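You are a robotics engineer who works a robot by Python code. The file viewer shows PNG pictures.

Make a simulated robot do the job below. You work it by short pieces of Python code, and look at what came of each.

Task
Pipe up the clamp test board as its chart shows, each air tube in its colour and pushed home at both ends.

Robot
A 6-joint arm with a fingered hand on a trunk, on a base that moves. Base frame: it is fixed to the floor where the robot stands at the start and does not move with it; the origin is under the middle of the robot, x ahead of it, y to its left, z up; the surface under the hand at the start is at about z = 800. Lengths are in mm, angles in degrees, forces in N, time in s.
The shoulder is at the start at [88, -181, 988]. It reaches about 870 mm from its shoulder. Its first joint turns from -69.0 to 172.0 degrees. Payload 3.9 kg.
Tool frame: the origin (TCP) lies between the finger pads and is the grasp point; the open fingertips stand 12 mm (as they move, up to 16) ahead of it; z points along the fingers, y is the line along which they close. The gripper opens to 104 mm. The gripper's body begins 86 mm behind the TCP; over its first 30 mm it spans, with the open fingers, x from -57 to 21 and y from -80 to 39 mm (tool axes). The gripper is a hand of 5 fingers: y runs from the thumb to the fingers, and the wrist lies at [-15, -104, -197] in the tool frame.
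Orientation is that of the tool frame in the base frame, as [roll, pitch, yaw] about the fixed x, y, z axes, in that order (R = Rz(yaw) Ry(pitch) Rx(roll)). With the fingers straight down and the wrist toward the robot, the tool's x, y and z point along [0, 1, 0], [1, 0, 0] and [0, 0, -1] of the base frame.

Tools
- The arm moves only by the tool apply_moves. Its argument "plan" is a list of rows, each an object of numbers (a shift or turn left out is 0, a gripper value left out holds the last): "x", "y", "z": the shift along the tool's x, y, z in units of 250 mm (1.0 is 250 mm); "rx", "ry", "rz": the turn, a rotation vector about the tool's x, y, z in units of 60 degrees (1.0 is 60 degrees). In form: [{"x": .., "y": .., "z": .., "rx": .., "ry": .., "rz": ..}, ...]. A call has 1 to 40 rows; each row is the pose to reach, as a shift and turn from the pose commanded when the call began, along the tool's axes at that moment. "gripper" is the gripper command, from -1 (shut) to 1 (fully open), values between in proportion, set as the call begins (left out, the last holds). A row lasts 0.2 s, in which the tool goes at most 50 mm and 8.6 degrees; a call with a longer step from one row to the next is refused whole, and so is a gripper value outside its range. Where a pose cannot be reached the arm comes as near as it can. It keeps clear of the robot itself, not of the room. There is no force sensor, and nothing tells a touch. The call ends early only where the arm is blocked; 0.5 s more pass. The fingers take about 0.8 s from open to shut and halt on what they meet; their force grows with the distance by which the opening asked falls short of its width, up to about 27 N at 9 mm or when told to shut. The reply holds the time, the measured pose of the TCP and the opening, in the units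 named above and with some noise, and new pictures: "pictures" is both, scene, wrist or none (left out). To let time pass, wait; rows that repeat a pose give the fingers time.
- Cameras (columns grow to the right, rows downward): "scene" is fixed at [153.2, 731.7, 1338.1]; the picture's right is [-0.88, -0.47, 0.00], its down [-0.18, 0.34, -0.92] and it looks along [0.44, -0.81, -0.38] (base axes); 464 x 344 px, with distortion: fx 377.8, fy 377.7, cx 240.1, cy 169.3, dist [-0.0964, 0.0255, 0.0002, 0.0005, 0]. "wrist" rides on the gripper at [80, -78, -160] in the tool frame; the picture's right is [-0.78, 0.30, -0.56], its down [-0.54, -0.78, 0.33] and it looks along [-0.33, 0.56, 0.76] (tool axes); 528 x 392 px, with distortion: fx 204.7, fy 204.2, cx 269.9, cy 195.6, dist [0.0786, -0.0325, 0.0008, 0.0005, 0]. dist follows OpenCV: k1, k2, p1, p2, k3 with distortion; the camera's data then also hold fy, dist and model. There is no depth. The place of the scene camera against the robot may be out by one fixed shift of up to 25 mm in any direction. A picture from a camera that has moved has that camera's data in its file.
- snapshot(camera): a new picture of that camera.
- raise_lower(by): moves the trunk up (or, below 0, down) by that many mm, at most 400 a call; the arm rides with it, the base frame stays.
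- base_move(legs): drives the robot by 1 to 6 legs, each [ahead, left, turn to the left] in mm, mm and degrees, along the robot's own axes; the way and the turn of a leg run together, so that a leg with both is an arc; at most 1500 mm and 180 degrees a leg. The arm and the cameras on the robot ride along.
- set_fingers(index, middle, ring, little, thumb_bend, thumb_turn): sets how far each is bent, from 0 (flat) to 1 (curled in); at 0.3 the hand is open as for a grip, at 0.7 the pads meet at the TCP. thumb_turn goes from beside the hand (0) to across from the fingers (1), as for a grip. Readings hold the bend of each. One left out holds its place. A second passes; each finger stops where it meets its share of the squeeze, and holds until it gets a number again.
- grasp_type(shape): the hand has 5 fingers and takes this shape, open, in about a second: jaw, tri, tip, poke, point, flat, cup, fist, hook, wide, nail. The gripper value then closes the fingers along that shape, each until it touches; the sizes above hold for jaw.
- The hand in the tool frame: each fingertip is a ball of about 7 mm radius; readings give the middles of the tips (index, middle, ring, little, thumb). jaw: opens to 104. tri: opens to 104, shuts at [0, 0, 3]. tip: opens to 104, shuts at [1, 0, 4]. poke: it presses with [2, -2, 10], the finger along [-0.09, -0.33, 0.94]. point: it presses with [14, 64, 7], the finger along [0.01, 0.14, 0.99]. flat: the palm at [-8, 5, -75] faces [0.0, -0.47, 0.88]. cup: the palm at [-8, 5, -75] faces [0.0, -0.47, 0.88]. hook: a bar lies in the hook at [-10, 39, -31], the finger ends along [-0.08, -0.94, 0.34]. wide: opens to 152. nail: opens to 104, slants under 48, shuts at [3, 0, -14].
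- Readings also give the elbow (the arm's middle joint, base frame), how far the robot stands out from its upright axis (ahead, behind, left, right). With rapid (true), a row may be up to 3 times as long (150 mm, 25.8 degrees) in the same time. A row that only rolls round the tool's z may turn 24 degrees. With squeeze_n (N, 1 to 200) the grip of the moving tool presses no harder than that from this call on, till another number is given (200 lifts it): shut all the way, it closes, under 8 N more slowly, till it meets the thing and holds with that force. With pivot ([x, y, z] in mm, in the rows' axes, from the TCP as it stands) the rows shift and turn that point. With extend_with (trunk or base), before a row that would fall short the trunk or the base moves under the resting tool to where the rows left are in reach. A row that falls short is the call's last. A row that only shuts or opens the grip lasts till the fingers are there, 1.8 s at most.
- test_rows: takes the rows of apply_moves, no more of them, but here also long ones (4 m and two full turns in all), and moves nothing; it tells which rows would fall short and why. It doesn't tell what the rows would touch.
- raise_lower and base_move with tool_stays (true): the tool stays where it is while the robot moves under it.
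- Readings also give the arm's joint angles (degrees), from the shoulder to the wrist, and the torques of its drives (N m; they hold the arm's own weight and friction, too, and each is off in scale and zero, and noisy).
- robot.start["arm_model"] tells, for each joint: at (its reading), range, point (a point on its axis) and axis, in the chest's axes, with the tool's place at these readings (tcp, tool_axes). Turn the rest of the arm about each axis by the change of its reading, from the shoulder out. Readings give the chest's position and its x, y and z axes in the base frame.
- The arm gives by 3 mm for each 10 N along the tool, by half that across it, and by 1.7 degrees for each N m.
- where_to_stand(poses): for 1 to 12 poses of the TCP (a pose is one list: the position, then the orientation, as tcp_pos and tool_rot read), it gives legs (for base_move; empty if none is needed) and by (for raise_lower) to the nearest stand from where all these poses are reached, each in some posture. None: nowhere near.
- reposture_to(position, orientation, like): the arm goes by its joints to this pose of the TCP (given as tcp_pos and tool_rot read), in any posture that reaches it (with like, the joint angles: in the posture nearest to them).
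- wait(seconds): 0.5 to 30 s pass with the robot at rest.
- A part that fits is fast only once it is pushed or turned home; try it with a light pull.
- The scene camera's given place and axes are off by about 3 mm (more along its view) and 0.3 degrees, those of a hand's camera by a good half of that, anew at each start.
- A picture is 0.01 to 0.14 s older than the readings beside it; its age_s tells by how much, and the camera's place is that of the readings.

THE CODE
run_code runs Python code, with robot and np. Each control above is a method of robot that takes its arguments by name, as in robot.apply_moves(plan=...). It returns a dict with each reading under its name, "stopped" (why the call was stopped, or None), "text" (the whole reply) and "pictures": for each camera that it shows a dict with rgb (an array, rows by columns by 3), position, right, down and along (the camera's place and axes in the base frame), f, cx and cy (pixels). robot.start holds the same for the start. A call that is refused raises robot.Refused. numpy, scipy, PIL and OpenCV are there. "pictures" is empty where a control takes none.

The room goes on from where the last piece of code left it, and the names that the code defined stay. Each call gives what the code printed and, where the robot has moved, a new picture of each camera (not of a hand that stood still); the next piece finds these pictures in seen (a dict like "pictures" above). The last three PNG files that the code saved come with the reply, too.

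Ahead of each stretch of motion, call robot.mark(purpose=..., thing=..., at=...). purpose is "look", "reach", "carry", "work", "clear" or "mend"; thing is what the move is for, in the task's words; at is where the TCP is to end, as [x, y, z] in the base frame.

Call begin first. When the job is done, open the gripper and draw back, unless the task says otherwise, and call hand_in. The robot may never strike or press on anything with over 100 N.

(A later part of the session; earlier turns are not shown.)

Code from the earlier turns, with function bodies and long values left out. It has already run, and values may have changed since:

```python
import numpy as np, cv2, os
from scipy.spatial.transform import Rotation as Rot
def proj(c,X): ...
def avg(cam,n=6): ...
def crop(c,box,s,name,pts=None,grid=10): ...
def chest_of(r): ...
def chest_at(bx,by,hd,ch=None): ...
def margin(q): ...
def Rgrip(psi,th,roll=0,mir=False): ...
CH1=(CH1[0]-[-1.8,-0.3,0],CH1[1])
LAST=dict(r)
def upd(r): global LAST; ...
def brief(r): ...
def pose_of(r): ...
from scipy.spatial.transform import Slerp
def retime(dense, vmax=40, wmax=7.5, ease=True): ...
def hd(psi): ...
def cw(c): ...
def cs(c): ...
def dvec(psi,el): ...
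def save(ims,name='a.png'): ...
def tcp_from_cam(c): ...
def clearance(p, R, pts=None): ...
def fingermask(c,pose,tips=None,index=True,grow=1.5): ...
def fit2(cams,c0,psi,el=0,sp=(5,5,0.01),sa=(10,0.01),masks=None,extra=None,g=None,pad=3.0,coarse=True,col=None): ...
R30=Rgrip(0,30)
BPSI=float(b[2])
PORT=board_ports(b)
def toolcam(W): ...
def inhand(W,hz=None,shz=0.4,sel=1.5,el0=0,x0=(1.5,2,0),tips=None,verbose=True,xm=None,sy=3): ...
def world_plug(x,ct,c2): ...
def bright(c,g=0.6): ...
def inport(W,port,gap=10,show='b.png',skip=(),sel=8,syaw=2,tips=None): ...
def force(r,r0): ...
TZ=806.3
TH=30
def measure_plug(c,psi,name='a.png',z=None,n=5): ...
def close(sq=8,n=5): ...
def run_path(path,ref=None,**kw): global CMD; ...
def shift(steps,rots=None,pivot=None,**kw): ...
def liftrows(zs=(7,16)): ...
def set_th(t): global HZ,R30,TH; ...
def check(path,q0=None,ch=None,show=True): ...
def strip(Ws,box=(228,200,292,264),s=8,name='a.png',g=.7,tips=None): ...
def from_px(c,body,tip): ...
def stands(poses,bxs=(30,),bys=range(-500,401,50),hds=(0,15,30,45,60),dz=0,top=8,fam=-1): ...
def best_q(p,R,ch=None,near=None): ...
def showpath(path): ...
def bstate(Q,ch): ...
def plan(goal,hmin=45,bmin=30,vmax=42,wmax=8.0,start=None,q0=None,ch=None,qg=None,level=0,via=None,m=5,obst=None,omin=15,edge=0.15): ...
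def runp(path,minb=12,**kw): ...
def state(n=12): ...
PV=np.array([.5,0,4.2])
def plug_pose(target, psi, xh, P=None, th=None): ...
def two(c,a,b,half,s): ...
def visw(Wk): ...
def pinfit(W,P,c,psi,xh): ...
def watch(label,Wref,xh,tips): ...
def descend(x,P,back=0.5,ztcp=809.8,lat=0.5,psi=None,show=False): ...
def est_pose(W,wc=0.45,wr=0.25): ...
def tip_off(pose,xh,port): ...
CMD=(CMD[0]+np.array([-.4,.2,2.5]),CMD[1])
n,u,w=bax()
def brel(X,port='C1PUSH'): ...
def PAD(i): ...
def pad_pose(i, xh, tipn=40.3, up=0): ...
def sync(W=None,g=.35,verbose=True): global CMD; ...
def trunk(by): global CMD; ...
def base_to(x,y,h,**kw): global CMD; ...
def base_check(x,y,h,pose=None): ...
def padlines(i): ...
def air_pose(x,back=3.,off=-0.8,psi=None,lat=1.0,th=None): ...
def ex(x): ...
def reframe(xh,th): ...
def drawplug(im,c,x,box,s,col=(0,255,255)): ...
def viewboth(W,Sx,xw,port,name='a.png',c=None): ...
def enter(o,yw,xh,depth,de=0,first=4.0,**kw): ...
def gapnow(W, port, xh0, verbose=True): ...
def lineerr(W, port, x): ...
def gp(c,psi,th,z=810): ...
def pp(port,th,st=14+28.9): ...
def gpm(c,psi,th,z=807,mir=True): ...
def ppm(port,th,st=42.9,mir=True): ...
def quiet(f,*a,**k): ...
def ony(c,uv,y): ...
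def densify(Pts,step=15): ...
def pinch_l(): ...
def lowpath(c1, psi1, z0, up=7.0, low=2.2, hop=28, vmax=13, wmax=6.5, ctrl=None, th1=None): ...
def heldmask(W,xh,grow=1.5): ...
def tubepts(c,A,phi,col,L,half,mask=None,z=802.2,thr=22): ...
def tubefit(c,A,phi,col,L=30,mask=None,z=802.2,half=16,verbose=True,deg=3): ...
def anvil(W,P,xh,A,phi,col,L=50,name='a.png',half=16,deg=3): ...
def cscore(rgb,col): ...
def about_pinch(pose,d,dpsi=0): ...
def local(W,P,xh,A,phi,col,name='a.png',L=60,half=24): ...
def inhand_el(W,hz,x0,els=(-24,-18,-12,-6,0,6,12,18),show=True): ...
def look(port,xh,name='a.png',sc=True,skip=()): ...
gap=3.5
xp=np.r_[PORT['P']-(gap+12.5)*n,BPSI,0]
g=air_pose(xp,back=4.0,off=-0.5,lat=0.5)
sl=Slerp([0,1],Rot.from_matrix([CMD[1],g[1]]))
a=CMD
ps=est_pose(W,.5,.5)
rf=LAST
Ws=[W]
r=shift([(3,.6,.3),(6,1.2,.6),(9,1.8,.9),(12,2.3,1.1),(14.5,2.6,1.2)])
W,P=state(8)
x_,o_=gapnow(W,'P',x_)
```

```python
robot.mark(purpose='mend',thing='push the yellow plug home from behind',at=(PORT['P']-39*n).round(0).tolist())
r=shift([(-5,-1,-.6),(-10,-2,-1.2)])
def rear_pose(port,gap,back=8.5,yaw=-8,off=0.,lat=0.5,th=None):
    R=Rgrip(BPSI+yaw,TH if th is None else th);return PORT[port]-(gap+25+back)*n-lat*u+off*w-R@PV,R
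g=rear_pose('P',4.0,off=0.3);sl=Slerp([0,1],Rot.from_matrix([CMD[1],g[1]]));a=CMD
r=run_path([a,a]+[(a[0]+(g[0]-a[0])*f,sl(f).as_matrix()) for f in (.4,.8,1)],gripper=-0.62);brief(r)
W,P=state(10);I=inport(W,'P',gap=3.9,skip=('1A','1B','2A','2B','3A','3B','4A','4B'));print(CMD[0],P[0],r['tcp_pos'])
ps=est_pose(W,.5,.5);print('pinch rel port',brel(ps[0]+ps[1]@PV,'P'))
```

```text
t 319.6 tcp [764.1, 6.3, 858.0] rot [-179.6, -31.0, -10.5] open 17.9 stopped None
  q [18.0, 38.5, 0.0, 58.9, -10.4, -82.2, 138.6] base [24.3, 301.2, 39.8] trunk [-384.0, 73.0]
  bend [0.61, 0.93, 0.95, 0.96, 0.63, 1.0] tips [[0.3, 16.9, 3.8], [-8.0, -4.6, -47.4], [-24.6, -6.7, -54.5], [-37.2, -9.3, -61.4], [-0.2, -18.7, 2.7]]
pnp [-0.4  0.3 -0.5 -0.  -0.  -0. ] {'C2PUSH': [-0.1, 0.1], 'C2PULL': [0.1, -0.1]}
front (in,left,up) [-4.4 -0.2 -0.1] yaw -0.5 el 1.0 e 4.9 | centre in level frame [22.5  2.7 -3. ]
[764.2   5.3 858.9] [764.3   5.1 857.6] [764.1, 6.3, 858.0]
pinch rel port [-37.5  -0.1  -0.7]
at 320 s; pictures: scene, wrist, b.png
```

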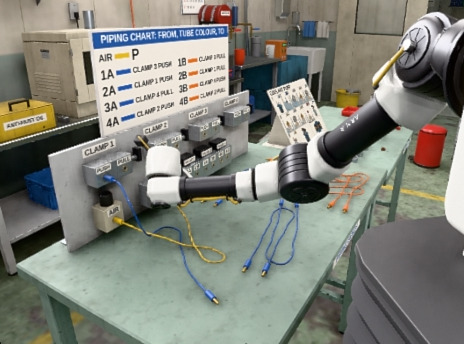

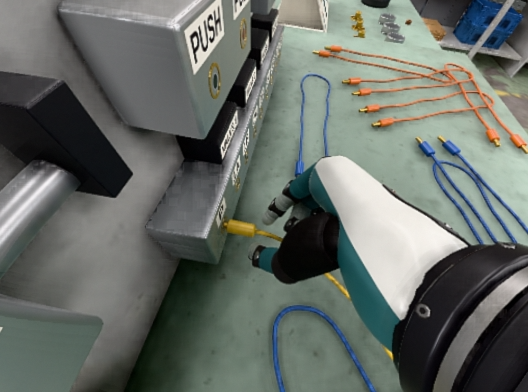

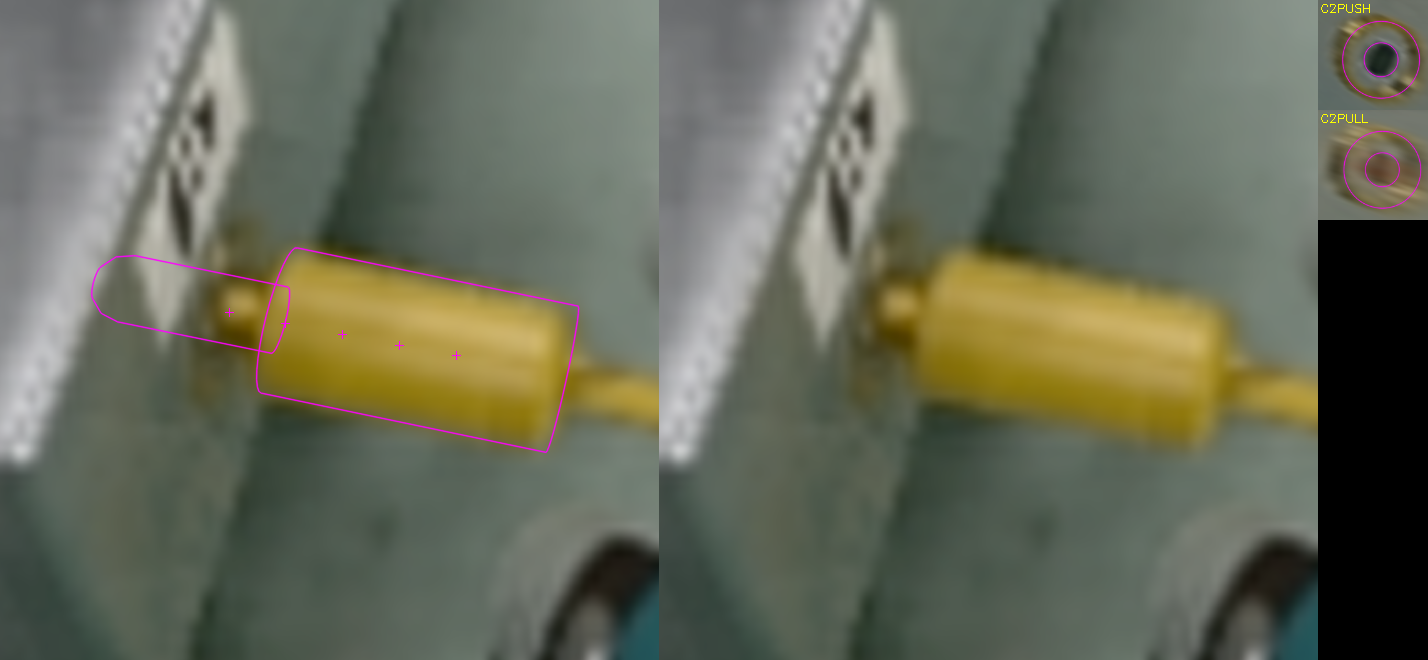

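```python
rf=LAST
r=close(20,3);W,P=state(6);Ws=[W];print('F',force(r,rf))
def gapfit(W,port,gap,show=None):
    # gap of a plug that sits in a port, by the hand camera at its measured place
    ps=est_pose(W,.6,.4);c=cw(W);c=dict(c);c['position']=c['position']+(ps[0]-tcp_from_cam(W)[0])
    yy,xx=np.mgrid[:392,:528];a,b_=proj(c,[PORT[port],PORT[port]-10*n]);e=(b_-a)/np.linalg.norm(b_-a)
    m=(((xx-a[0])*e[0]+(yy-a[1])*e[1])<1.0)|fingermask(c,ps,None,grow=1.0)
    x,sd,e=fit2([c],PORT[port]-n*(gap+12.5),BPSI,0,sp=(8,5,.05),sa=(1.5,.01),masks=[m]);F=brel(x[:3]+12.5*dvec(x[3],0),port)
    print('gap %.1f'%-F[0],'left %.1f'%F[1],'yaw %.1f'%(x[3]-BPSI),'pinch',brel(ps[0]+ps[1]@PV,port));return -F[0]
robot.mark(purpose='work',thing='push the yellow air tube home in port P',at=(CMD[0]+8*n).round(0).tolist())
for st in ([(3,.2,.1),(6,.7,.35),(9,1.2,.6)],[(2.5,.5,.25),(5,1.0,.5)]):
    r=shift(st);W,P=state(8);Ws.append(W);print('F',force(r,rf),r['fingertips'][0],r['fingertips'][4]);gapfit(W,'P',3)
strip(Ws,box=(216,200,286,258),s=7)
```

```text
t 321.9 tcp [763.5, 6.5, 857.5] rot [-179.7, -31.1, -10.5] open 0.1 stopped None
  q [18.0, 38.4, 0.0, 58.9, -10.4, -82.3, 138.6] base [24.3, 301.2, 39.8] trunk [-384.0, 73.0]
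  bend [0.67, 1.0, 1.0, 1.0, 0.7, 1.0] tips [[1.3, 6.1, 5.3], [-8.2, -3.1, -58.2], [-25.4, -5.2, -65.0], [-37.2, -6.3, -70.1], [-0.2, -8.1, 4.2]]
F [ 1.9  1.1 -2.1]
F [14.6  0.8 -2.3] [1.3, 6.1, 5.3] [-0.4, -8.2, 2.8]
gap 3.4 left 0.9 yaw -1.8 pinch [-34.    0.1  -1.4]
F [16.5  1.5 -1.5] [1.3, 6.1, 5.3] [-0.4, -8.2, 2.8]
gap 0.2 left 0.6 yaw -1.5 pinch [-30.5   0.3   0.1]
at 325 s; pictures: scene, wrist, a.png
```

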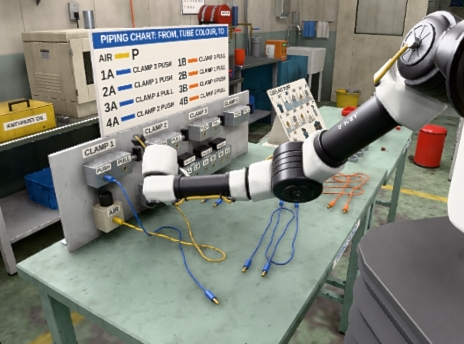

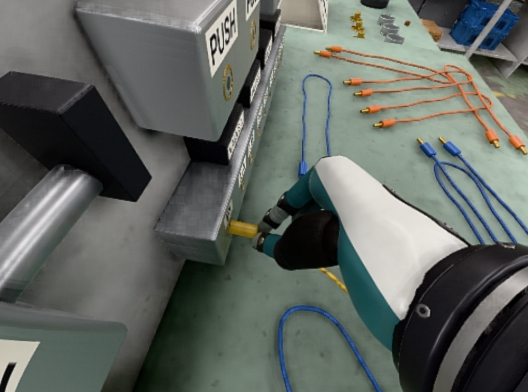

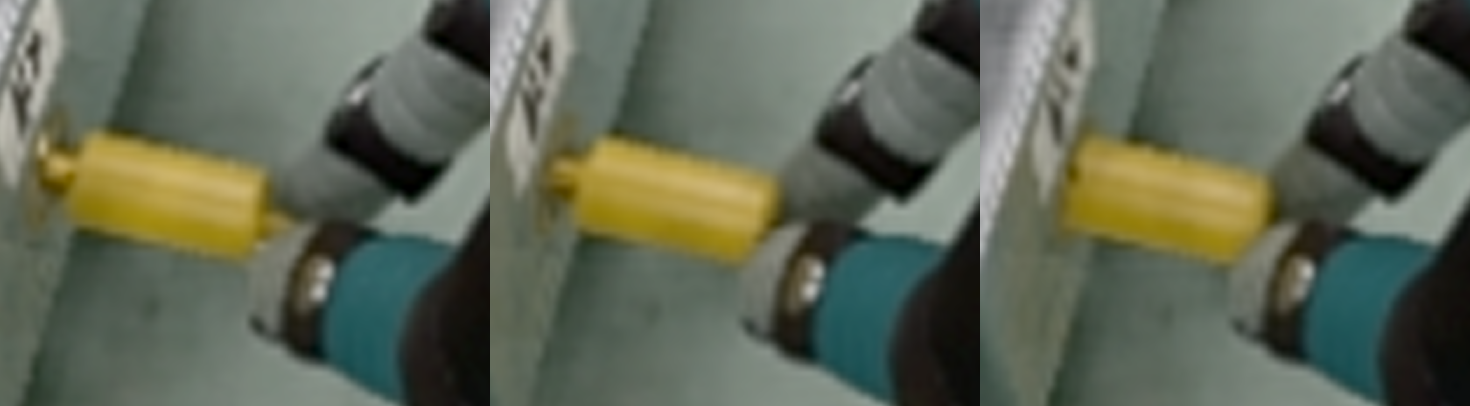

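```python
r=shift([(1.5,.3,.15),(3,.6,.3)]);W,P=state(8);Ws=[W];print('F',force(r,rf));gapfit(W,'P',0)
robot.mark(purpose='work',thing='try the yellow air tube in port P with a light pull',at=(CMD[0]-4*n).round(0).tolist())
r=shift([(-4,-.8,-.4),(-8,-1.6,-.8),(-11,-2.2,-1.1),(-13.5,-2.7,-1.4)]);W,P=state(8);Ws.append(W);print('F',force(r,rf));gapfit(W,'P',0)
strip(Ws,box=(216,200,286,258),s=10)
```

```text
F [21.8  0.8 -1.7]
gap 0.6 left 0.9 yaw -1.1 pinch [-30.6   0.5  -0.2]
F [ 1.4  2.1 -0.7]
gap 0.8 left 0.8 yaw -1.3 pinch [-32.9   0.3  -0. ]
at 327 s; pictures: scene, wrist, a.png
```

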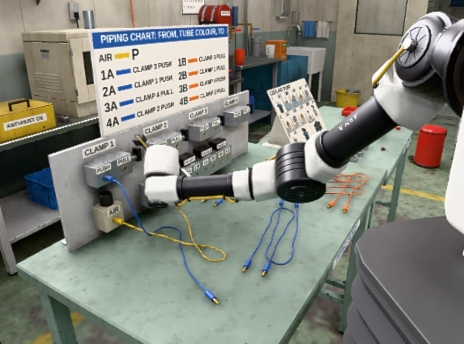

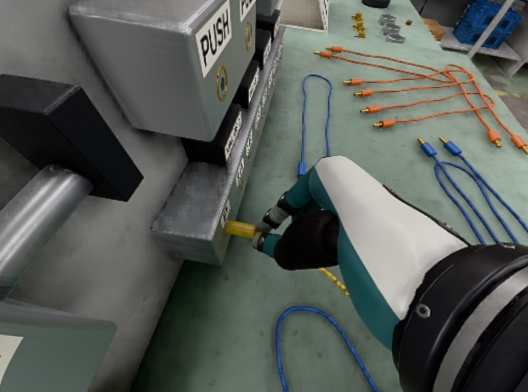

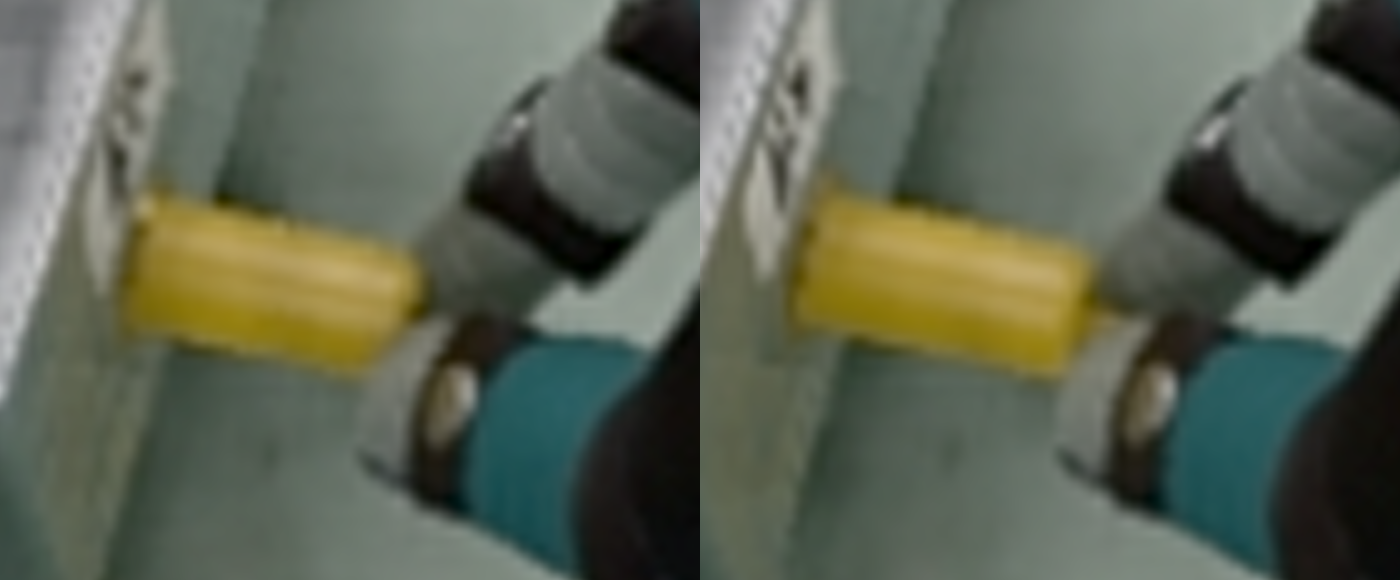

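```python
r=shift([(-2,-.4,-.2),(-4,-.8,-.4)]);W,P=state(8);print('F',force(r,rf));gapfit(W,'P',0)
robot.mark(purpose='clear',thing='yellow air tube in port P',at=(CMD[0]-30*n+[0,0,45]).round(0).tolist())
r=shift([(1,0,0),(1,0,0),(-3,0,10),(-14,0,28),(-30,0,45)],gripper=-0.55)
W,P=state(10);I=inport(W,'P',gap=0.5);sync(W)
Sx=avg('scene',10);S=cs(Sx);crop(bright(S,.8),(100,180,300,320),7,'a.png',None,10);
```

```text
F [-3.2  1.  -1.8]
gap 0.4 left 0.8 yaw -1.4 pinch [-35.3   0.3  -0.9]
pnp [ 0.3 -0.3 -0.2  0.1 -0.  -0. ] {'1A': [0.0, -0.1], '1B': [-0.0, 0.3], 'C2PUSH': [-0.0, -0.1], 'C2PULL': [0.0, 0.0]}
front (in,left,up) [-0.3  0.5 -0. ] yaw -0.5 el 1.4 e 7.3 | centre in level frame [ 58.8   9.  -49.1]
measured - commanded [-0.8  0.4 -0.3]
at 330 s; pictures: scene, wrist, b.png, a.png
```

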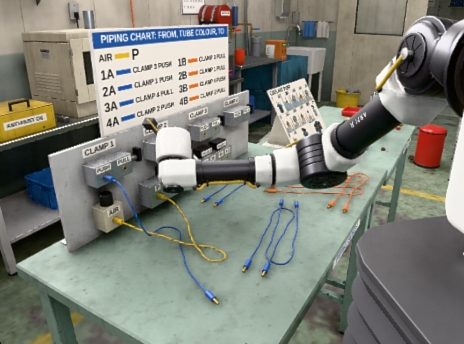

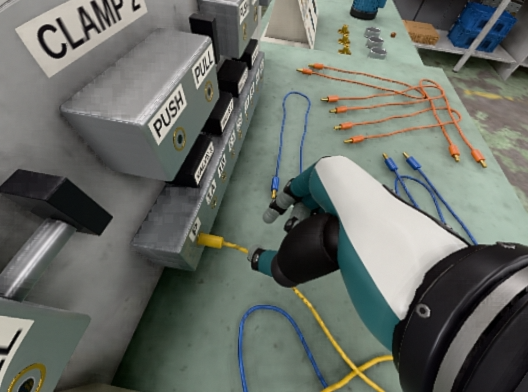

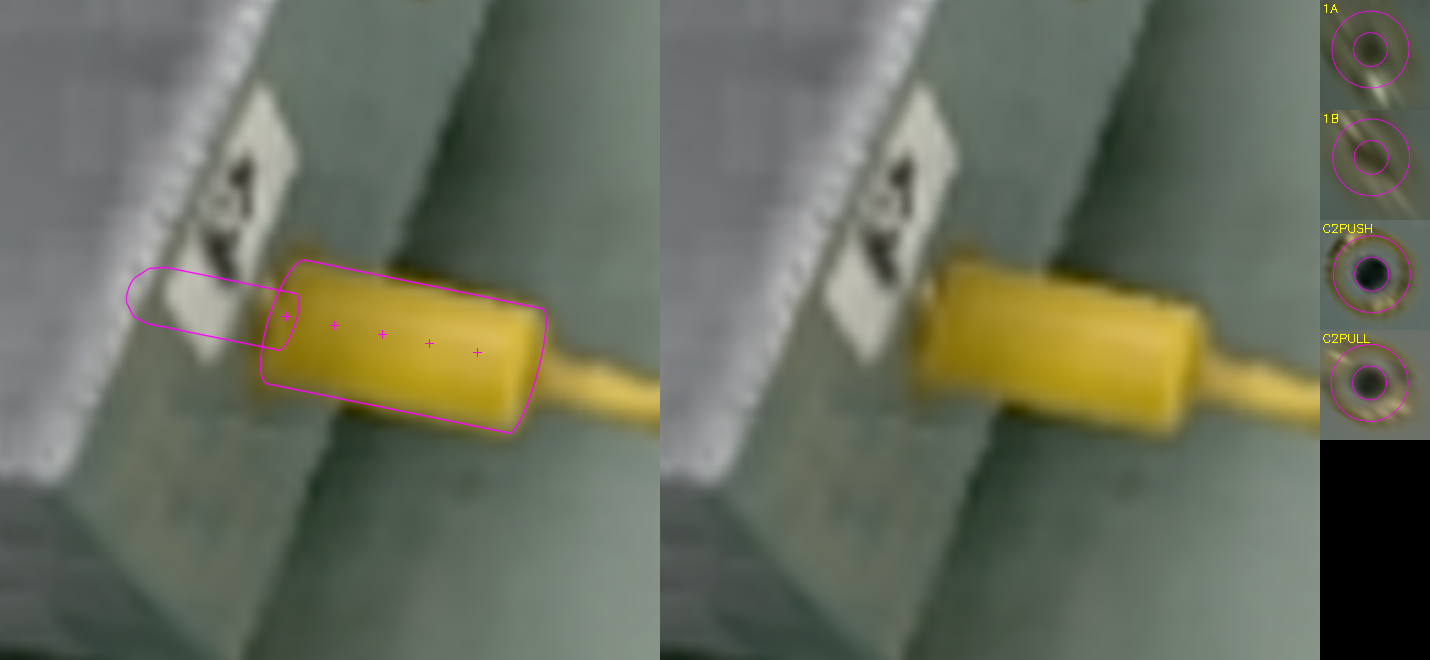

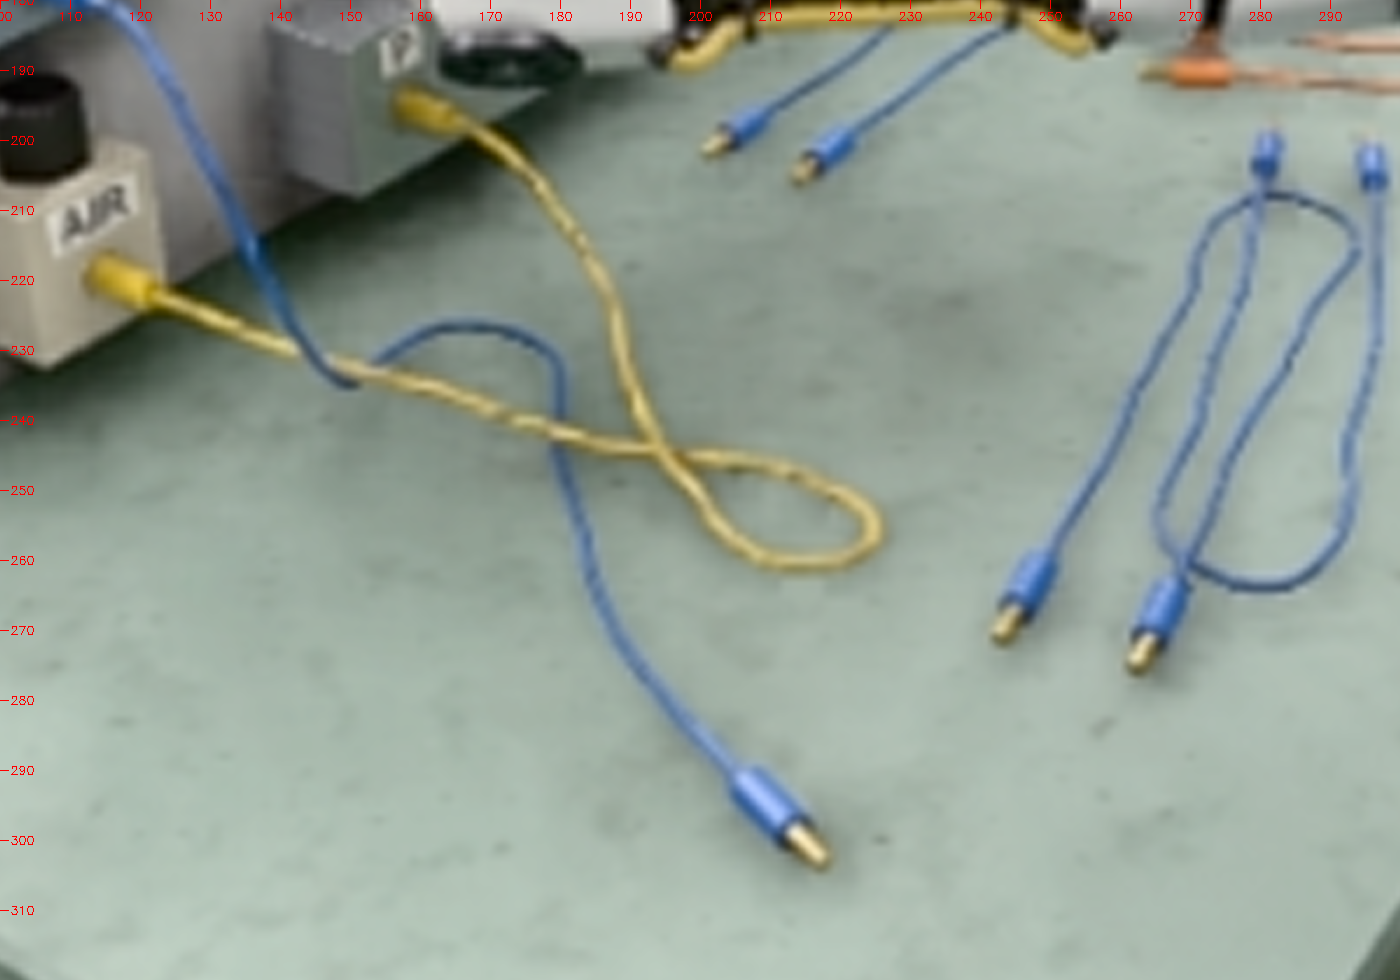

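```python
def scene_plug(S,body,tip):
    c,ps=from_px(S,body,tip);x,sd,e=fit2([S],[c[0],c[1],TZ],ps);print('plug',x[[0,1,3]],'sd',sd[[0,1,3]],'e %.1f'%e);return x
xA=scene_plug(S,(209,295),(217,303));xB1=scene_plug(S,(247,263),(243,270));xB2=scene_plug(S,(266,267),(262,274))
def reachq(ps,ch=None,near=None):
    q=best_q(*ps,ch=ch,near=near)
    if q is None:return None
    P_,R_,b_,h_,sv_,C_,rad_=bstate(q[None],ch or chest_of(LAST));return q.round(0).tolist(),'mg %.0f sv %.0f board %.0f'%(margin(q),sv_[0],b_[0])
for th in (25,30):
    for ps in [gp(xA,xA[3],th),gp(xA,xA[3]-15,th),gp(xB1,110,th,822),gp(xB1,97,th,822),gp((560,0),45,th,900)]:print(th,reachq(ps))
stands([gp(xA,xA[3]-10,28),gp(xB1,100,28,822),pp('2A',30),pp('2A',30,12)],bxs=(-30,0,30),bys=range(50,301,50),hds=(20,30,40,50),top=6);
```

```text
plug [486.3 233.5 155.4] sd [0.4 0.3 0.7] e 5.7
plug [468.9 105.4  98.3] sd [0.3 0.5 0.9] e 6.2
plug [425.4  98.1  98.9] sd [0.2 0.5 0.8] e 7.1
25 ([-23.0, 61.0, 0.0, 104.0, 97.0, -46.0, -26.0], 'mg 40 sv 55 board 219')
25 ([-34.0, 66.0, 0.0, 111.0, 85.0, -27.0, -4.0], 'mg 32 sv 35 board 243')
25 None
25 None
25 None
30 ([-19.0, 59.0, 0.0, 99.0, 103.0, -52.0, -29.0], 'mg 45 sv 59 board 206')
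30 ([-31.0, 66.0, 0.0, 107.0, 100.0, -30.0, -14.0], 'mg 35 sv 38 board 238')
30 None
30 None
30 None
(0, 100, 40) [42. 24. 35. 24.] q7 [ -6.  57. 132. 131.]
(0, 50, 50) [41. 24. 27. 28.] q7 [  4.  75. 142. 139.]
(30, 100, 30) [27. 23. 36. 28.] q7 [-14.  34. 127. 128.]
(30, 200, 30) [40. 23. 38. 26.] q7 [-12.  54. 125. 125.]
(0, 50, 40) [34. 26. 33. 23.] q7 [ -7.  48. 133. 133.]
(0, 150, 40) [42. 25. 33. 23.] q7 [ -5.  74. 132. 130.]
at 330 s; pictures: none, as the robot has not moved
```

```python
DONE=['AIR','P','C1PUSH']
Pz=[gp((728,-124),90,30),gp((684,-124),90,30,822),gp((690,-170),45,30,850),pp('3A',30,60),pp('3A',30,14),gp((576,-270),26,30,822),pp('C4PULL',30,60),pp('C4PULL',30,14)]
print([np.round(clearance(*p_)[0]) for p_ in Pz])
for dz in (0,60):
    print('all',dz);stands(Pz,bxs=(0,30),bys=range(-400,101,50),hds=(0,10,20,30,40),dz=dz,top=5)
print('first');stands(Pz[:6],bxs=(0,30),bys=range(-400,101,50),hds=(0,10,20,30,40),top=5)
print('second');stands(Pz[5:],bxs=(0,30),bys=range(-400,101,50),hds=(0,10,20,30,40),top=5);
crop(bright(cw(W),.8),(270,50,510,200),6,'a.png',None,20);
```

```text
[np.float64(16.0), np.float64(60.0), np.float64(73.0), np.float64(52.0), np.float64(6.0), np.float64(196.0), np.float64(52.0), np.float64(6.0)]
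all 0
(30, -100, 30) [33. 39. 36. 31. 22. 39. 23. 30.] q7 [ 28.  36.  90. 131. 135. 114. 126. 117.]
(30, -50, 30) [30. 35. 44. 31. 28. 38. 14. 25.] q7 [ 26.  36.  92. 129. 131. 121. 130. 116.]
(30, 0, 20) [27. 36. 38. 32. 13. 43. 34. 23.] q7 [ 10.  20.  79. 125. 131. 108. 108. 104.]
(0, 0, 30) [21. 28. 48. 37. 12. 42. 18. 15.] q7 [ 14.  27.  92. 128. 132. 126. 119. 108.]
(30, -150, 30) [35. 38. 29. 27. 11. 30. 19. 26.] q7 [ 30.  36.  90. 135. 141. 110. 122. 117.]
all 60
(30, 0, 30) [16. 23. 40. 36. 11. 42. 22. 21.] q7 [  8.  23.  96. 134. 138. 129. 128. 116.]
(30, 50, 30) [11. 18. 38. 37. 12. 37. 18.  9.] q7 [ -0.  17.  98. 133. 135. 135. 125. 110.]
(30, -150, 40) [22. 30. 39. 29. 10. 39.  8. 23.] q7 [ 35.  45. 106. 143. 147. 129. 152. 136.]
(30, -50, 30) [19. 27. 41. 34.  5. 44. 27. 28.] q7 [ 14.  27.  95. 136. 143. 123. 128. 119.]
(0, -50, 40) [12. 18. 42. 32.  2. 33. -2. 15.] q7 [ 17.  35. 108. 139. 143. 139. 152. 128.]
first
(30, -50, 30) [30. 35. 44. 31. 28. 38.] q7 [ 26.  36.  92. 129. 131. 121.]
(30, 0, 30) [26. 29. 49. 32. 31. 37.] q7 [ 22.  34.  95. 127. 129. 130.]
(30, -150, 40) [33. 38. 42. 24. 30. 35.] q7 [ 43.  52. 101. 136. 137. 124.]
(30, -100, 40) [28. 32. 48. 24. 31. 34.] q7 [ 43.  54. 105. 134. 135. 133.]
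(30, -50, 40) [23. 24. 45. 24. 32. 26.] q7 [ 41.  56. 111. 135. 133. 146.]
second
(30, -50, 20) [36. 32. 31.] q7 [103. 109. 106.]
(0, -100, 30) [41. 28. 29.] q7 [113. 120. 113.]
(30, -100, 20) [27. 28. 37.] q7 [101. 109. 108.]
(0, -150, 30) [32. 24. 32.] q7 [110. 118. 114.]
(0, -100, 20) [28. 33. 23.] q7 [101. 108. 109.]
at 330 s; pictures: a.png
```

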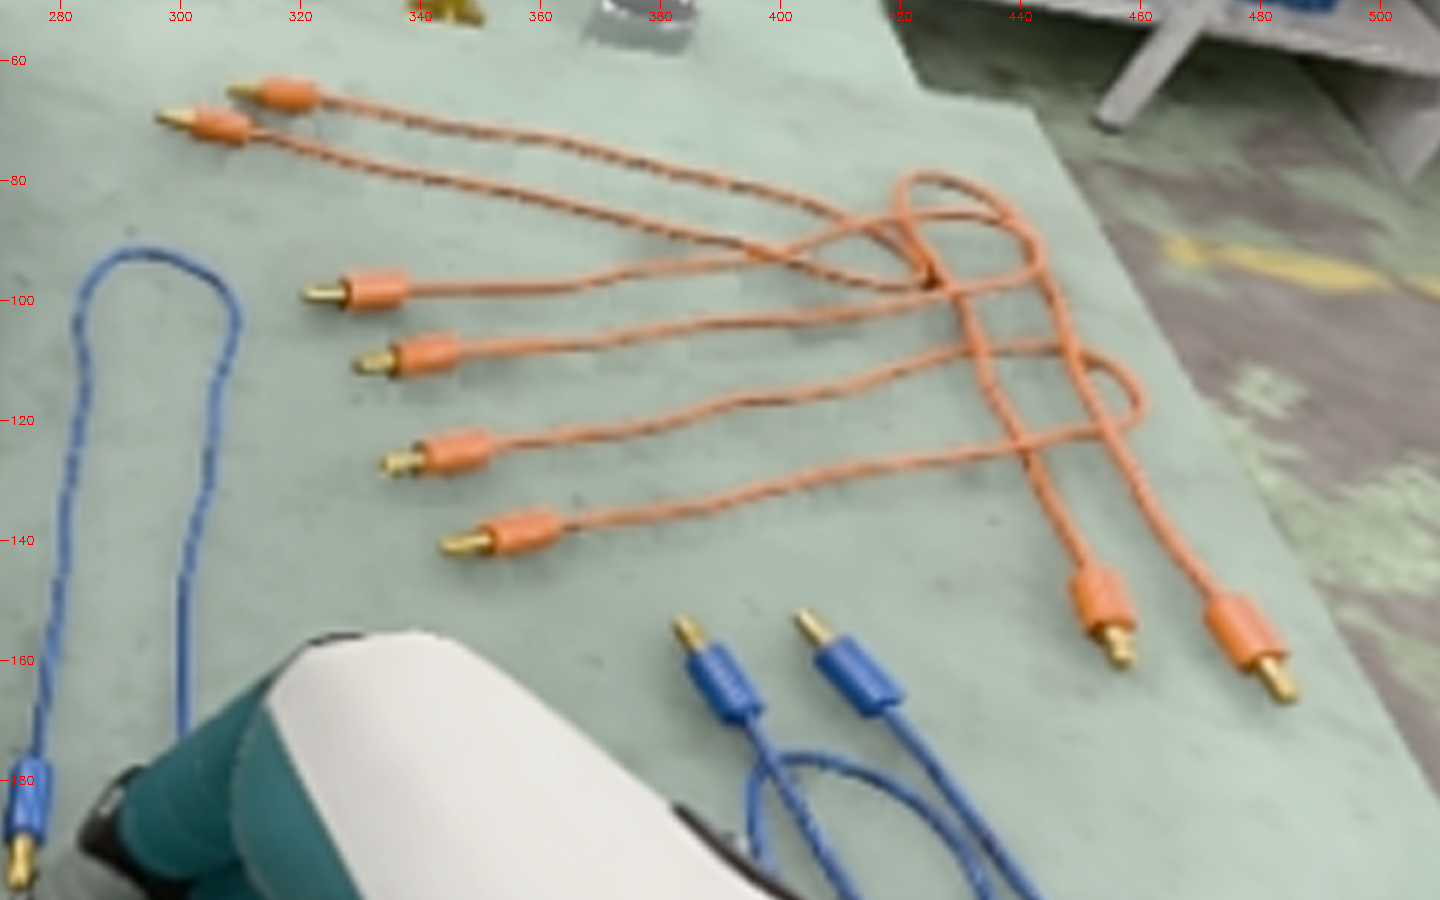

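```python
def stay_check(x,y,h,pose=None,dz=0):
    b0=np.array(LAST['robot x, y, heading']);p,R=pose or CMD;q=np.array(LAST['joint angles']);o=[];z0=LAST['chest position'][2]-CH1[0][2]
    for t in np.linspace(0,1,9):
        ch=chest_at(*(b0*(1-t)+np.array([x,y,h])*t),(CH1[0]+[0,0,z0+dz*t],CH1[1]));oo,q=check([(p,R)],q,ch,False);o.append(oo[0])
    o=np.array(o);print('stay: ikerr %.1f margin %.0f sv %.0f dq %.0f board %.0f'%(o[:,0].max(),o[:,1].min(),o[:,2].min(),o[:,3].max(),o[:,4].min()),'q',q.round(0));return o[:,0].max()<1 and o[:,1].min()>3 and o[:,2].min()>15
if stay_check(30,-60,28):
    robot.mark(purpose='reach',thing='blue air tube for port 3A',at=[728,-124,836])
    r=base_to(30,-60,28,tool_stays=True);brief(r)
    CMD=(np.array(r['tcp_pos']),pose_of(r)[1]) if np.linalg.norm(np.array(r['tcp_pos'])-CMD[0])>6 else CMD
    W,P=state(6);sync(W,.7)
```

```text
stay: ikerr 19.2 margin 14 sv 31 dq 18 board 58 q [ 57.  -9.   0.  21. -50. -91. 153.]
at 330 s; pictures: none, as the robot has not moved
```

```python
set_th(30)
print(base_check(30,-60,28).round(0))
for ps in [gp((728,-124),90,30,840),gp((700,-124),60,30,870),gp((690,-124),30,30,880)]:
    print(reachq(ps))
    q=best_q(*ps)
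    if q is not None:
        q0=LAST['joint angles'];LAST['joint angles']=list(q);stay_check(30,-60,28,ps);LAST['joint angles']=q0
```

```text
[[ 733.    6.  903.   58.  107.]
 [ 724.  -78.  903.   63.  107.]
 [ 713. -162.  903.   69.  107.]
 [ 702. -246.  903.   76.  107.]
 [ 690. -329.  903.   83.  107.]
 [ 677. -412.  903.   92.  107.]
 [ 664. -494.  903.  101.  107.]]
None
None
None
at 330 s; pictures: none, as the robot has not moved
```

```python
robot.mark(purpose='reach',thing='blue air tube for port 3A',at=[728,-124,836])
r=base_to(26,170,36)
if stay_check(30,-60,28):
    r=base_to(30,-60,28,tool_stays=True);brief(r)
W,P=state(6);sync(W,.8);CMD=(CMD[0],Rot.from_matrix([P[1],pose_of(LAST)[1]]).mean().as_matrix())
xD1=np.array([728,-124.3,TZ,89.6,0]);xD2=np.array([683.8,-124.2,TZ,89.6,0])
path=plan(gp(xD1,89.6,30,836),hmin=45,bmin=25,omin=20);showpath(path);o,q=check(path)
```

```text
base [28.6, 169.1, 36.2] t 331.9 measured - commanded [-2.9 -2.2 -0.4] rot err 0.37
stay: ikerr 0.0 margin 18 sv 66 dq 7 board 64 q [ 39.   4.   0.  54. -43. -95. 137.]
base [24.7, -58.7, 28.0] t 337.0 measured - commanded [-2.1  0.9 -0.9] rot err 0.47
t 337.0 tcp [715.7, -169.0, 902.5] rot [-179.5, -30.9, -14.3] open 26.2 stopped None
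  q [38.6, 4.4, 0.0, 54.9, -43.0, -95.4, 136.7] base [24.7, -58.7, 28.0] trunk [-384.0, 73.0]
  bend [0.6, 0.93, 0.95, 0.96, 0.6, 1.0] tips [[-0.1, 19.4, 4.2], [-8.6, -4.0, -47.5], [-24.9, -7.3, -54.8], [-36.4, -7.9, -61.8], [-1.2, -19.6, 3.6]]
measured - commanded [-1.9  1.3 -1.1]
[ 718. -167.  900.] [-10.  30.   1.]
[ 722. -165.  896.] [-2. 29.  1.]
[ 725. -162.  892.] [ 5. 28.  2.]
[ 727. -159.  888.] [13. 28.  3.]
[ 729. -156.  884.] [20. 27.  3.]
[ 730. -153.  880.] [28. 27.  4.]
[ 730. -149.  877.] [35. 27.  4.]
[ 729. -146.  874.] [43. 27.  4.]
[ 727. -143.  871.] [51. 28.  4.]
[ 725. -139.  868.] [58. 28.  4.]
[ 723. -135.  864.] [66. 29.  3.]
[ 722. -132.  859.] [73. 29.  3.]
[ 722. -129.  851.] [81. 29.  2.]
[ 725. -127.  843.] [87. 30.  1.]
[ 728. -127.  836.] [90. 30.  0.]
rows 15 ikerr 0.0 margin 22 sv 72 dq 10 board 16 table 40 q end [ 22.  26.   0.  72.  36. -50.  27.]
at 337 s; pictures: scene, wrist
```

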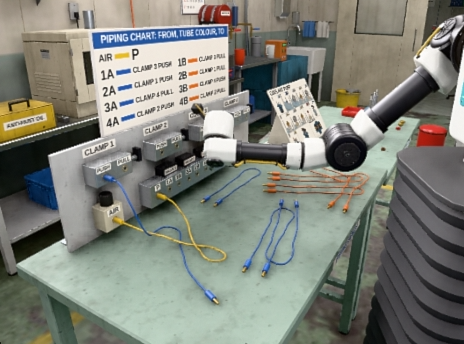

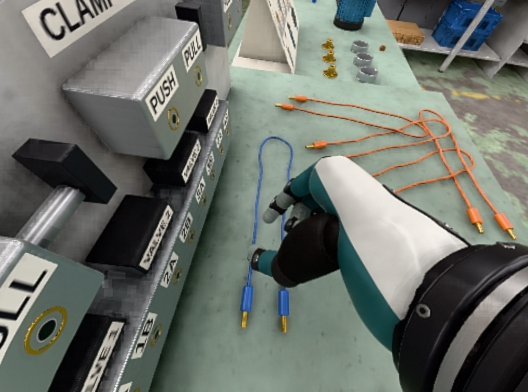

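```python
def pick(x,P,back=2.0,psi=None,ztcp=810.0):
    r=descend(x,P,back=back,ztcp=ztcp,psi=psi,lat=0.8)
    r=upd(robot.apply_moves(plan=[dict(x=0)]*6,gripper=-1,squeeze_n=8))
    W,P=state(8);xh,ct,m=inhand(W,hz=float(np.clip(806.35-(P[0][2]+r['tcp_pos'][2])/2,-6.5,-5)),x0=(4.5,2.5,0));print('visw %.1f'%visw(W)[3],'z',r['tcp_pos'][2],P[0][2],r['fingertips'][0],r['fingertips'][4])
    return xh,W,P
def over(xa,xh,psi=None,up=4.5,fwd=0.,rise=7.,vmax=18,wmax=6.5,bow=None,dry=False):
    # lift the held plug and bring its centre over the anvil plug's centre
    psi=xa[3] if psi is None else psi;goal=plug_pose(np.r_[xa[:2],819.05+up]+fwd*hd(psi),psi,xh)
    pre=liftrows((2.5,5,9,14));a=pre[-1];sl=Slerp([0,1],Rot.from_matrix([a[1],goal[1]]));dense=[]
    for f in np.linspace(0,1,80):
        p=a[0]+(goal[0]-a[0])*f;p[2]=a[0][2]+(goal[0][2]-a[0][2])*min(1,f*3)+rise*np.sin(np.pi*f)**.7 if 0<f<1 else p[2]
        if bow is not None:p=p+np.array(bow)*np.sin(np.pi*f)
        dense.append((p,sl(f).as_matrix()))
    path=pre+retime(dense,vmax,wmax)
    if dry:check(path);return path
    return runp(path,minb=8)
def seelook(xa,xh,name='a.png'):
    W,P=state(10);xh,ct,m=inhand(W,hz=xh[2],x0=(xh[0],xh[1],xh[3]));x2,sd,e=pinfit(W,P,xa[:2],xa[3],xh)
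    X,d=world_plug(xh,toolcam(W),cw(W));ps=np.degrees(np.arctan2(d[1],d[0]));dd=X-x2[:3]
    print('visw %.1f'%visw(W)[3],'anvil',x2[[0,1,3]],'sd',sd[:2],'held',X,'%.1f'%ps,'| ahead %.1f left %.1f'%(dd@hd(x2[3]),dd@hd(x2[3]+90)),'z',LAST['tcp_pos'][2],P[0][2],CMD[0][2])
    save([two(cw(W),x2,np.r_[X,ps,0],45,9)],name);return dict(W=W,P=P,xh=xh,xa=x2,X=X,psi=ps,z=(LAST['tcp_pos'][2]+P[0][2])/2)
r=runp(path,gripper=-0.52)
x,W,P=measure_plug(xD1[:2],xD1[3],'b.png');sync(W)
xD2,sd,e=fit2([cw(W)],xD2[:3],xD2[3],masks=[fingermask(cw(W),P)]);print('neighbour',xD2,e)
if abs(x[3]-89.6)<4 and np.linalg.norm(x[:2]-xD1[:2])<5:
    xh,W,P=pick(x,P)
    robot.mark(purpose='carry',thing='blue plug onto its neighbour, to seat it in the pinch',at=[684,-127,829])
    r=over(xD2,xh);K=seelook(xD2,xh)
```

```text
rows 15 ikerr 0.0 margin 22 sv 72 dq 10 board 16 table 40 q end [ 22.  26.   0.  72.  36. -50.  27.]
t 340.8 tcp [726.2, -127.6, 837.5] rot [-180.0, -30.3, 89.9] open 26.3 stopped None
  q [21.3, 25.7, 0.0, 73.6, 35.6, -50.4, 27.8] base [24.7, -58.5, 28.0] trunk [-384.0, 73.0]
  bend [0.6, 0.93, 0.95, 0.96, 0.6, 1.0] tips [[-0.3, 20.3, 4.3], [-8.6, -4.0, -47.5], [-24.9, -7.3, -54.8], [-36.4, -7.9, -61.8], [-1.2, -19.6, 3.6]]
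plug [ 728.  -125.2  806.3   89.1   -0. ] e 4.8 hand [ 728.3 -126.9  836. ]
measured - commanded [-0.7 -0.4  0.4]
neighbour [ 684.2 -124.3  806.3   92.3   -0. ] 5.78248853744068
in hand [ 6.   1.7 -6.3  0.3 -0.2] tip [34.9  1.9 -6.5] e 5.6
visw 6.8 z 813.8 811.5961126057305 [1.1, 9.9, 4.2] [1.4, -12.1, 2.5]
rows 8 ikerr 0.0 margin 48 sv 66 dq 5 board 16 table 16 q end [ 14.  27.   0.  82.  37. -51.  29.]
t 345.8 tcp [684.7, -130.8, 830.5] rot [-179.9, -30.0, 92.0] open 6.8 stopped None
  q [12.6, 27.6, 0.0, 83.9, 36.8, -51.0, 30.4] base [24.7, -58.5, 28.0] trunk [-384.0, 73.0]
  bend [0.67, 0.98, 1.0, 1.0, 0.67, 1.0] tips [[1.1, 9.9, 4.2], [-7.7, -2.7, -55.4], [-24.2, -5.0, -61.6], [-35.6, -7.0, -68.0], [1.4, -12.1, 2.5]]
in hand [ 5.5  2.8 -6.3  3.2 -0.3] tip [34.4  4.4 -6.5] e 17.1
visw 6.9 anvil [ 683.4 -124.4   92.3] sd [0.3 0.3] held [ 682.3 -125.8  824.4] 95.4 | ahead -1.4 left 1.1 z 830.5 830.6367491040846 829.8853776924497
at 346 s; pictures: scene, wrist, b.png, a.png
```

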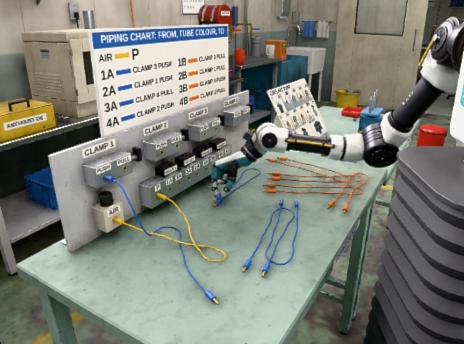

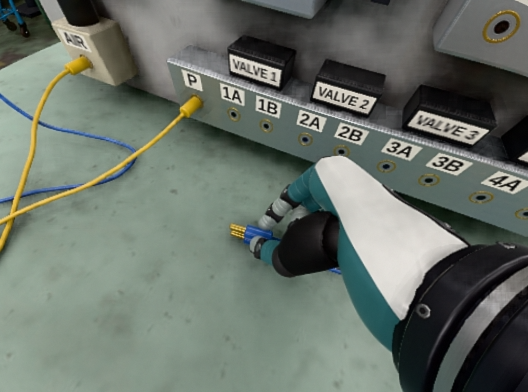

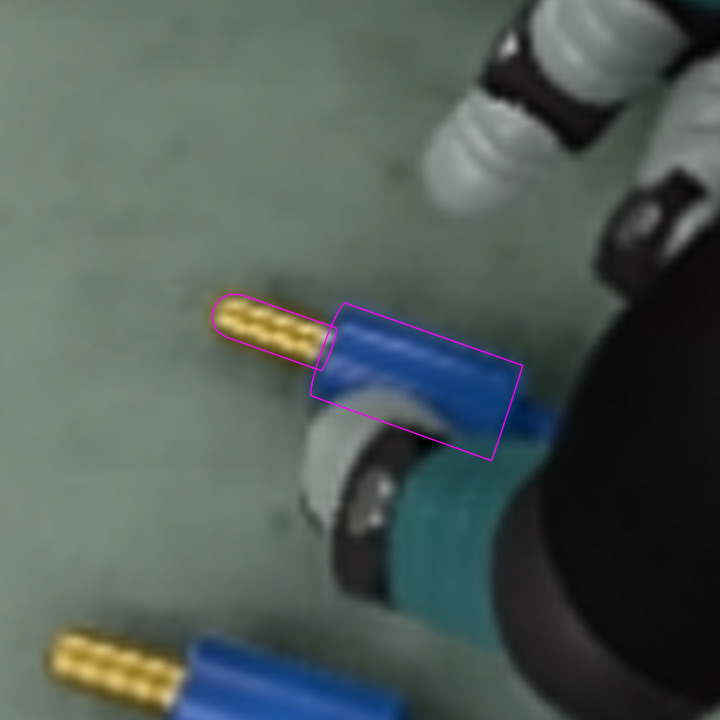

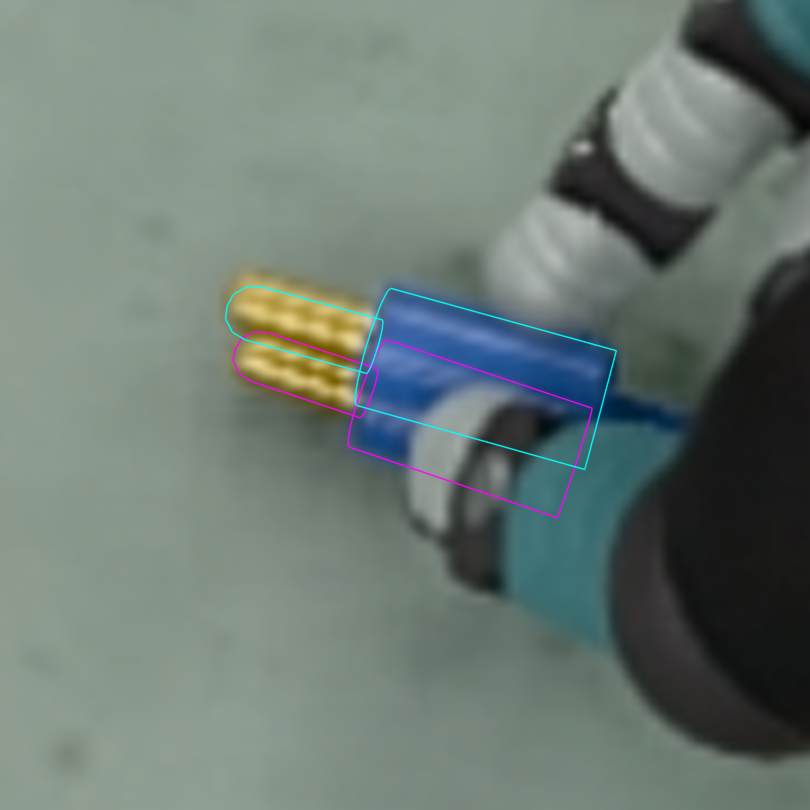

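```python
def seelook(xa,xh,name='a.png'):
    W,P=state(10);x2,sd,e=pinfit(W,P,xa[:2],xa[3],xh)
    X,d=world_plug(xh,toolcam(W),cw(W));ps=np.degrees(np.arctan2(d[1],d[0]));dd=X-x2[:3]
    print('visw %.1f'%visw(W)[3],'anvil',x2[[0,1,3]],'sd',sd[:2],'held',X,'%.1f'%ps,'| ahead %.1f left %.1f'%(dd@hd(x2[3]),dd@hd(x2[3]+90)),'z',LAST['tcp_pos'][2],P[0][2],CMD[0][2])
    save([two(cw(W),x2,np.r_[X,ps,0],45,9)],name);return dict(W=W,P=P,xh=xh,xa=x2,X=X,psi=ps,z=(LAST['tcp_pos'][2]+P[0][2])/2,ahead=dd@hd(x2[3]),left=dd@hd(x2[3]+90))
def zmeas(n_=4):
    W,P=state(n_);return (LAST['tcp_pos'][2]+P[0][2])/2,W
def seat(K,d=None,press=5.2,hz=-2.3,fin=True):
    xh=K['xh'];a=K['xa'][3]
    if d is None:d=-K['left']*hd(a+90)-(K['ahead']-1.5)*hd(a)*(abs(K['ahead']-1.5)>2.5)
    dz=819.05-xh[2]-K['z']+0.2;p0,R=CMD
    r=run_path([(p0+d+[0,0,dz*f],R) for f in (.4,.8,1)]);z1,W1=zmeas()
    r=upd(robot.apply_moves(plan=[dict(x=0)]*4,gripper=-1,squeeze_n=1));z2,W2=zmeas();rf=r;zc=(z1+z2)/2
    tot=press+np.clip((zc-(819.05-xh[2]))*.6,-1,1.5)
    r=run_path(liftrows(-tot*np.array([.3,.6,.85,1])));z3,W3=zmeas()
    print('contact z %.1f (expected %.1f) pressed %.1f -> hz %.1f'%(zc,819.05-xh[2],tot,819.05-z3),'visw',[round(visw(k)[3],1) for k in (W1,W2,W3)],'F',force(r,rf))
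    Ws=[W1,W2,W3]
    if 819.05-z3<hz-1.2:
        r=run_path(liftrows((-.8,-1.5)));z3,W3=zmeas();Ws.append(W3);print('more: hz %.1f'%(819.05-z3),visw(W3)[3])
    strip(Ws,box=(222,204,286,264),s=6,name='b.png');return 819.05-z3
K=seelook(xD2,xh)
robot.mark(purpose='work',thing='seat the blue plug deeper in the pinch',at=(CMD[0]-[0,0,10]).round(0).tolist())
hz=seat(K)
```

```text
visw 6.9 anvil [ 683.4 -124.3   92. ] sd [0.3 0.2] held [ 683.4 -125.3  824.3] 92.5 | ahead -1.1 left 0.0 z 830.5 830.6367491040846 829.8853776924497
contact z 826.2 (expected 825.4) pressed 5.7 -> hz -5.0 visw [np.float64(6.9), np.float64(7.2), np.float64(8.5)] F [ 1.1  1.  -4.4]
more: hz 0.2 11.899999999999324
at 350 s; pictures: scene, wrist, a.png, b.png
```

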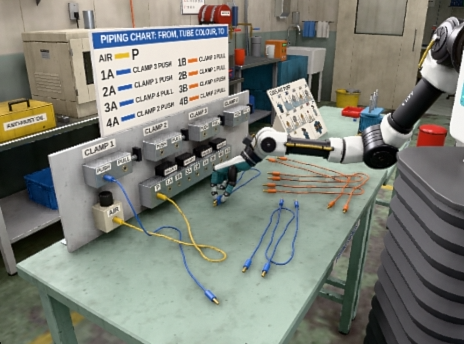

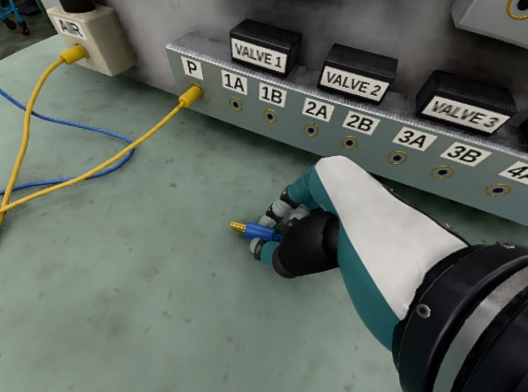

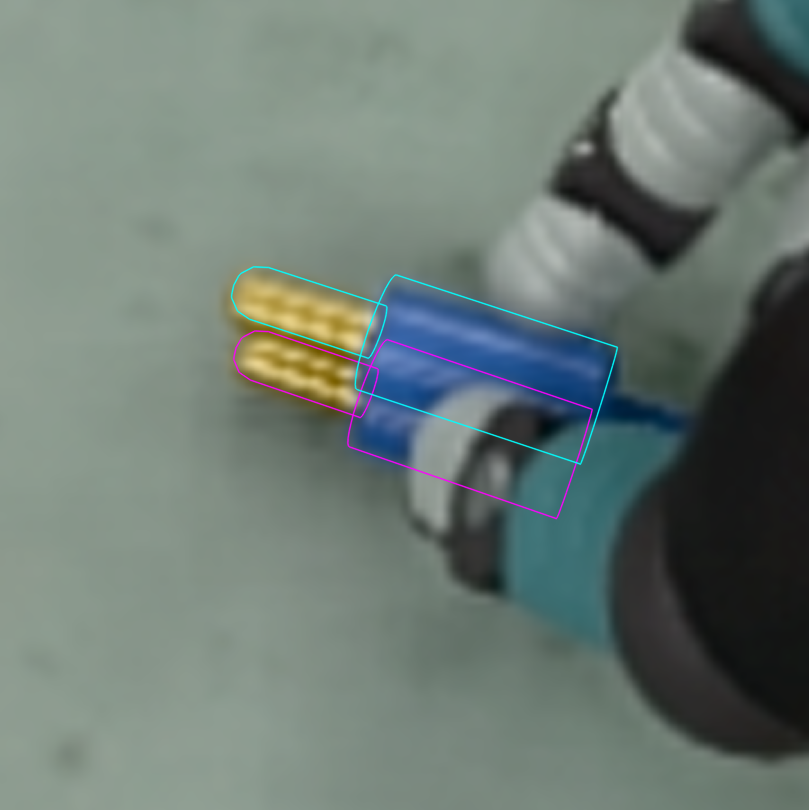

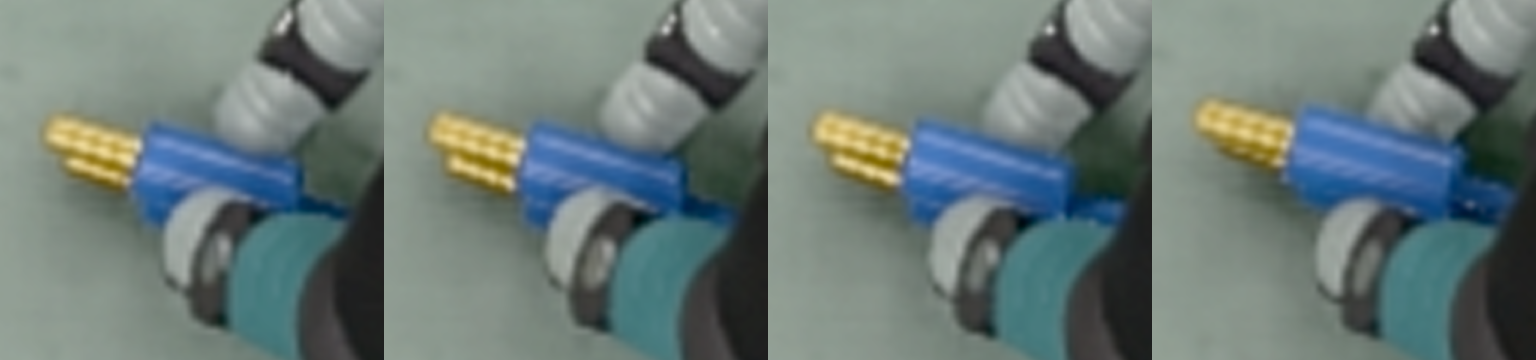

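```python
print(CMD[0])
r=run_path(liftrows((0,0,2,4.2)),gripper=-0.74);z,W1=zmeas(6);print('hz %.1f'%(819.05-z),r['opening'],r['fingertips'][0],r['fingertips'][4],visw(W1))
strip([W1],box=(222,204,286,264),s=10,name='b.png')
```

```text
[ 686.1 -127.6  817.7]
hz -3.3 10.6 [1.1, 14.8, 4.8] [0.3, -15.4, 3.4] [260.  225.7 238.3  12.6]
at 352 s; pictures: scene, wrist, b.png
```

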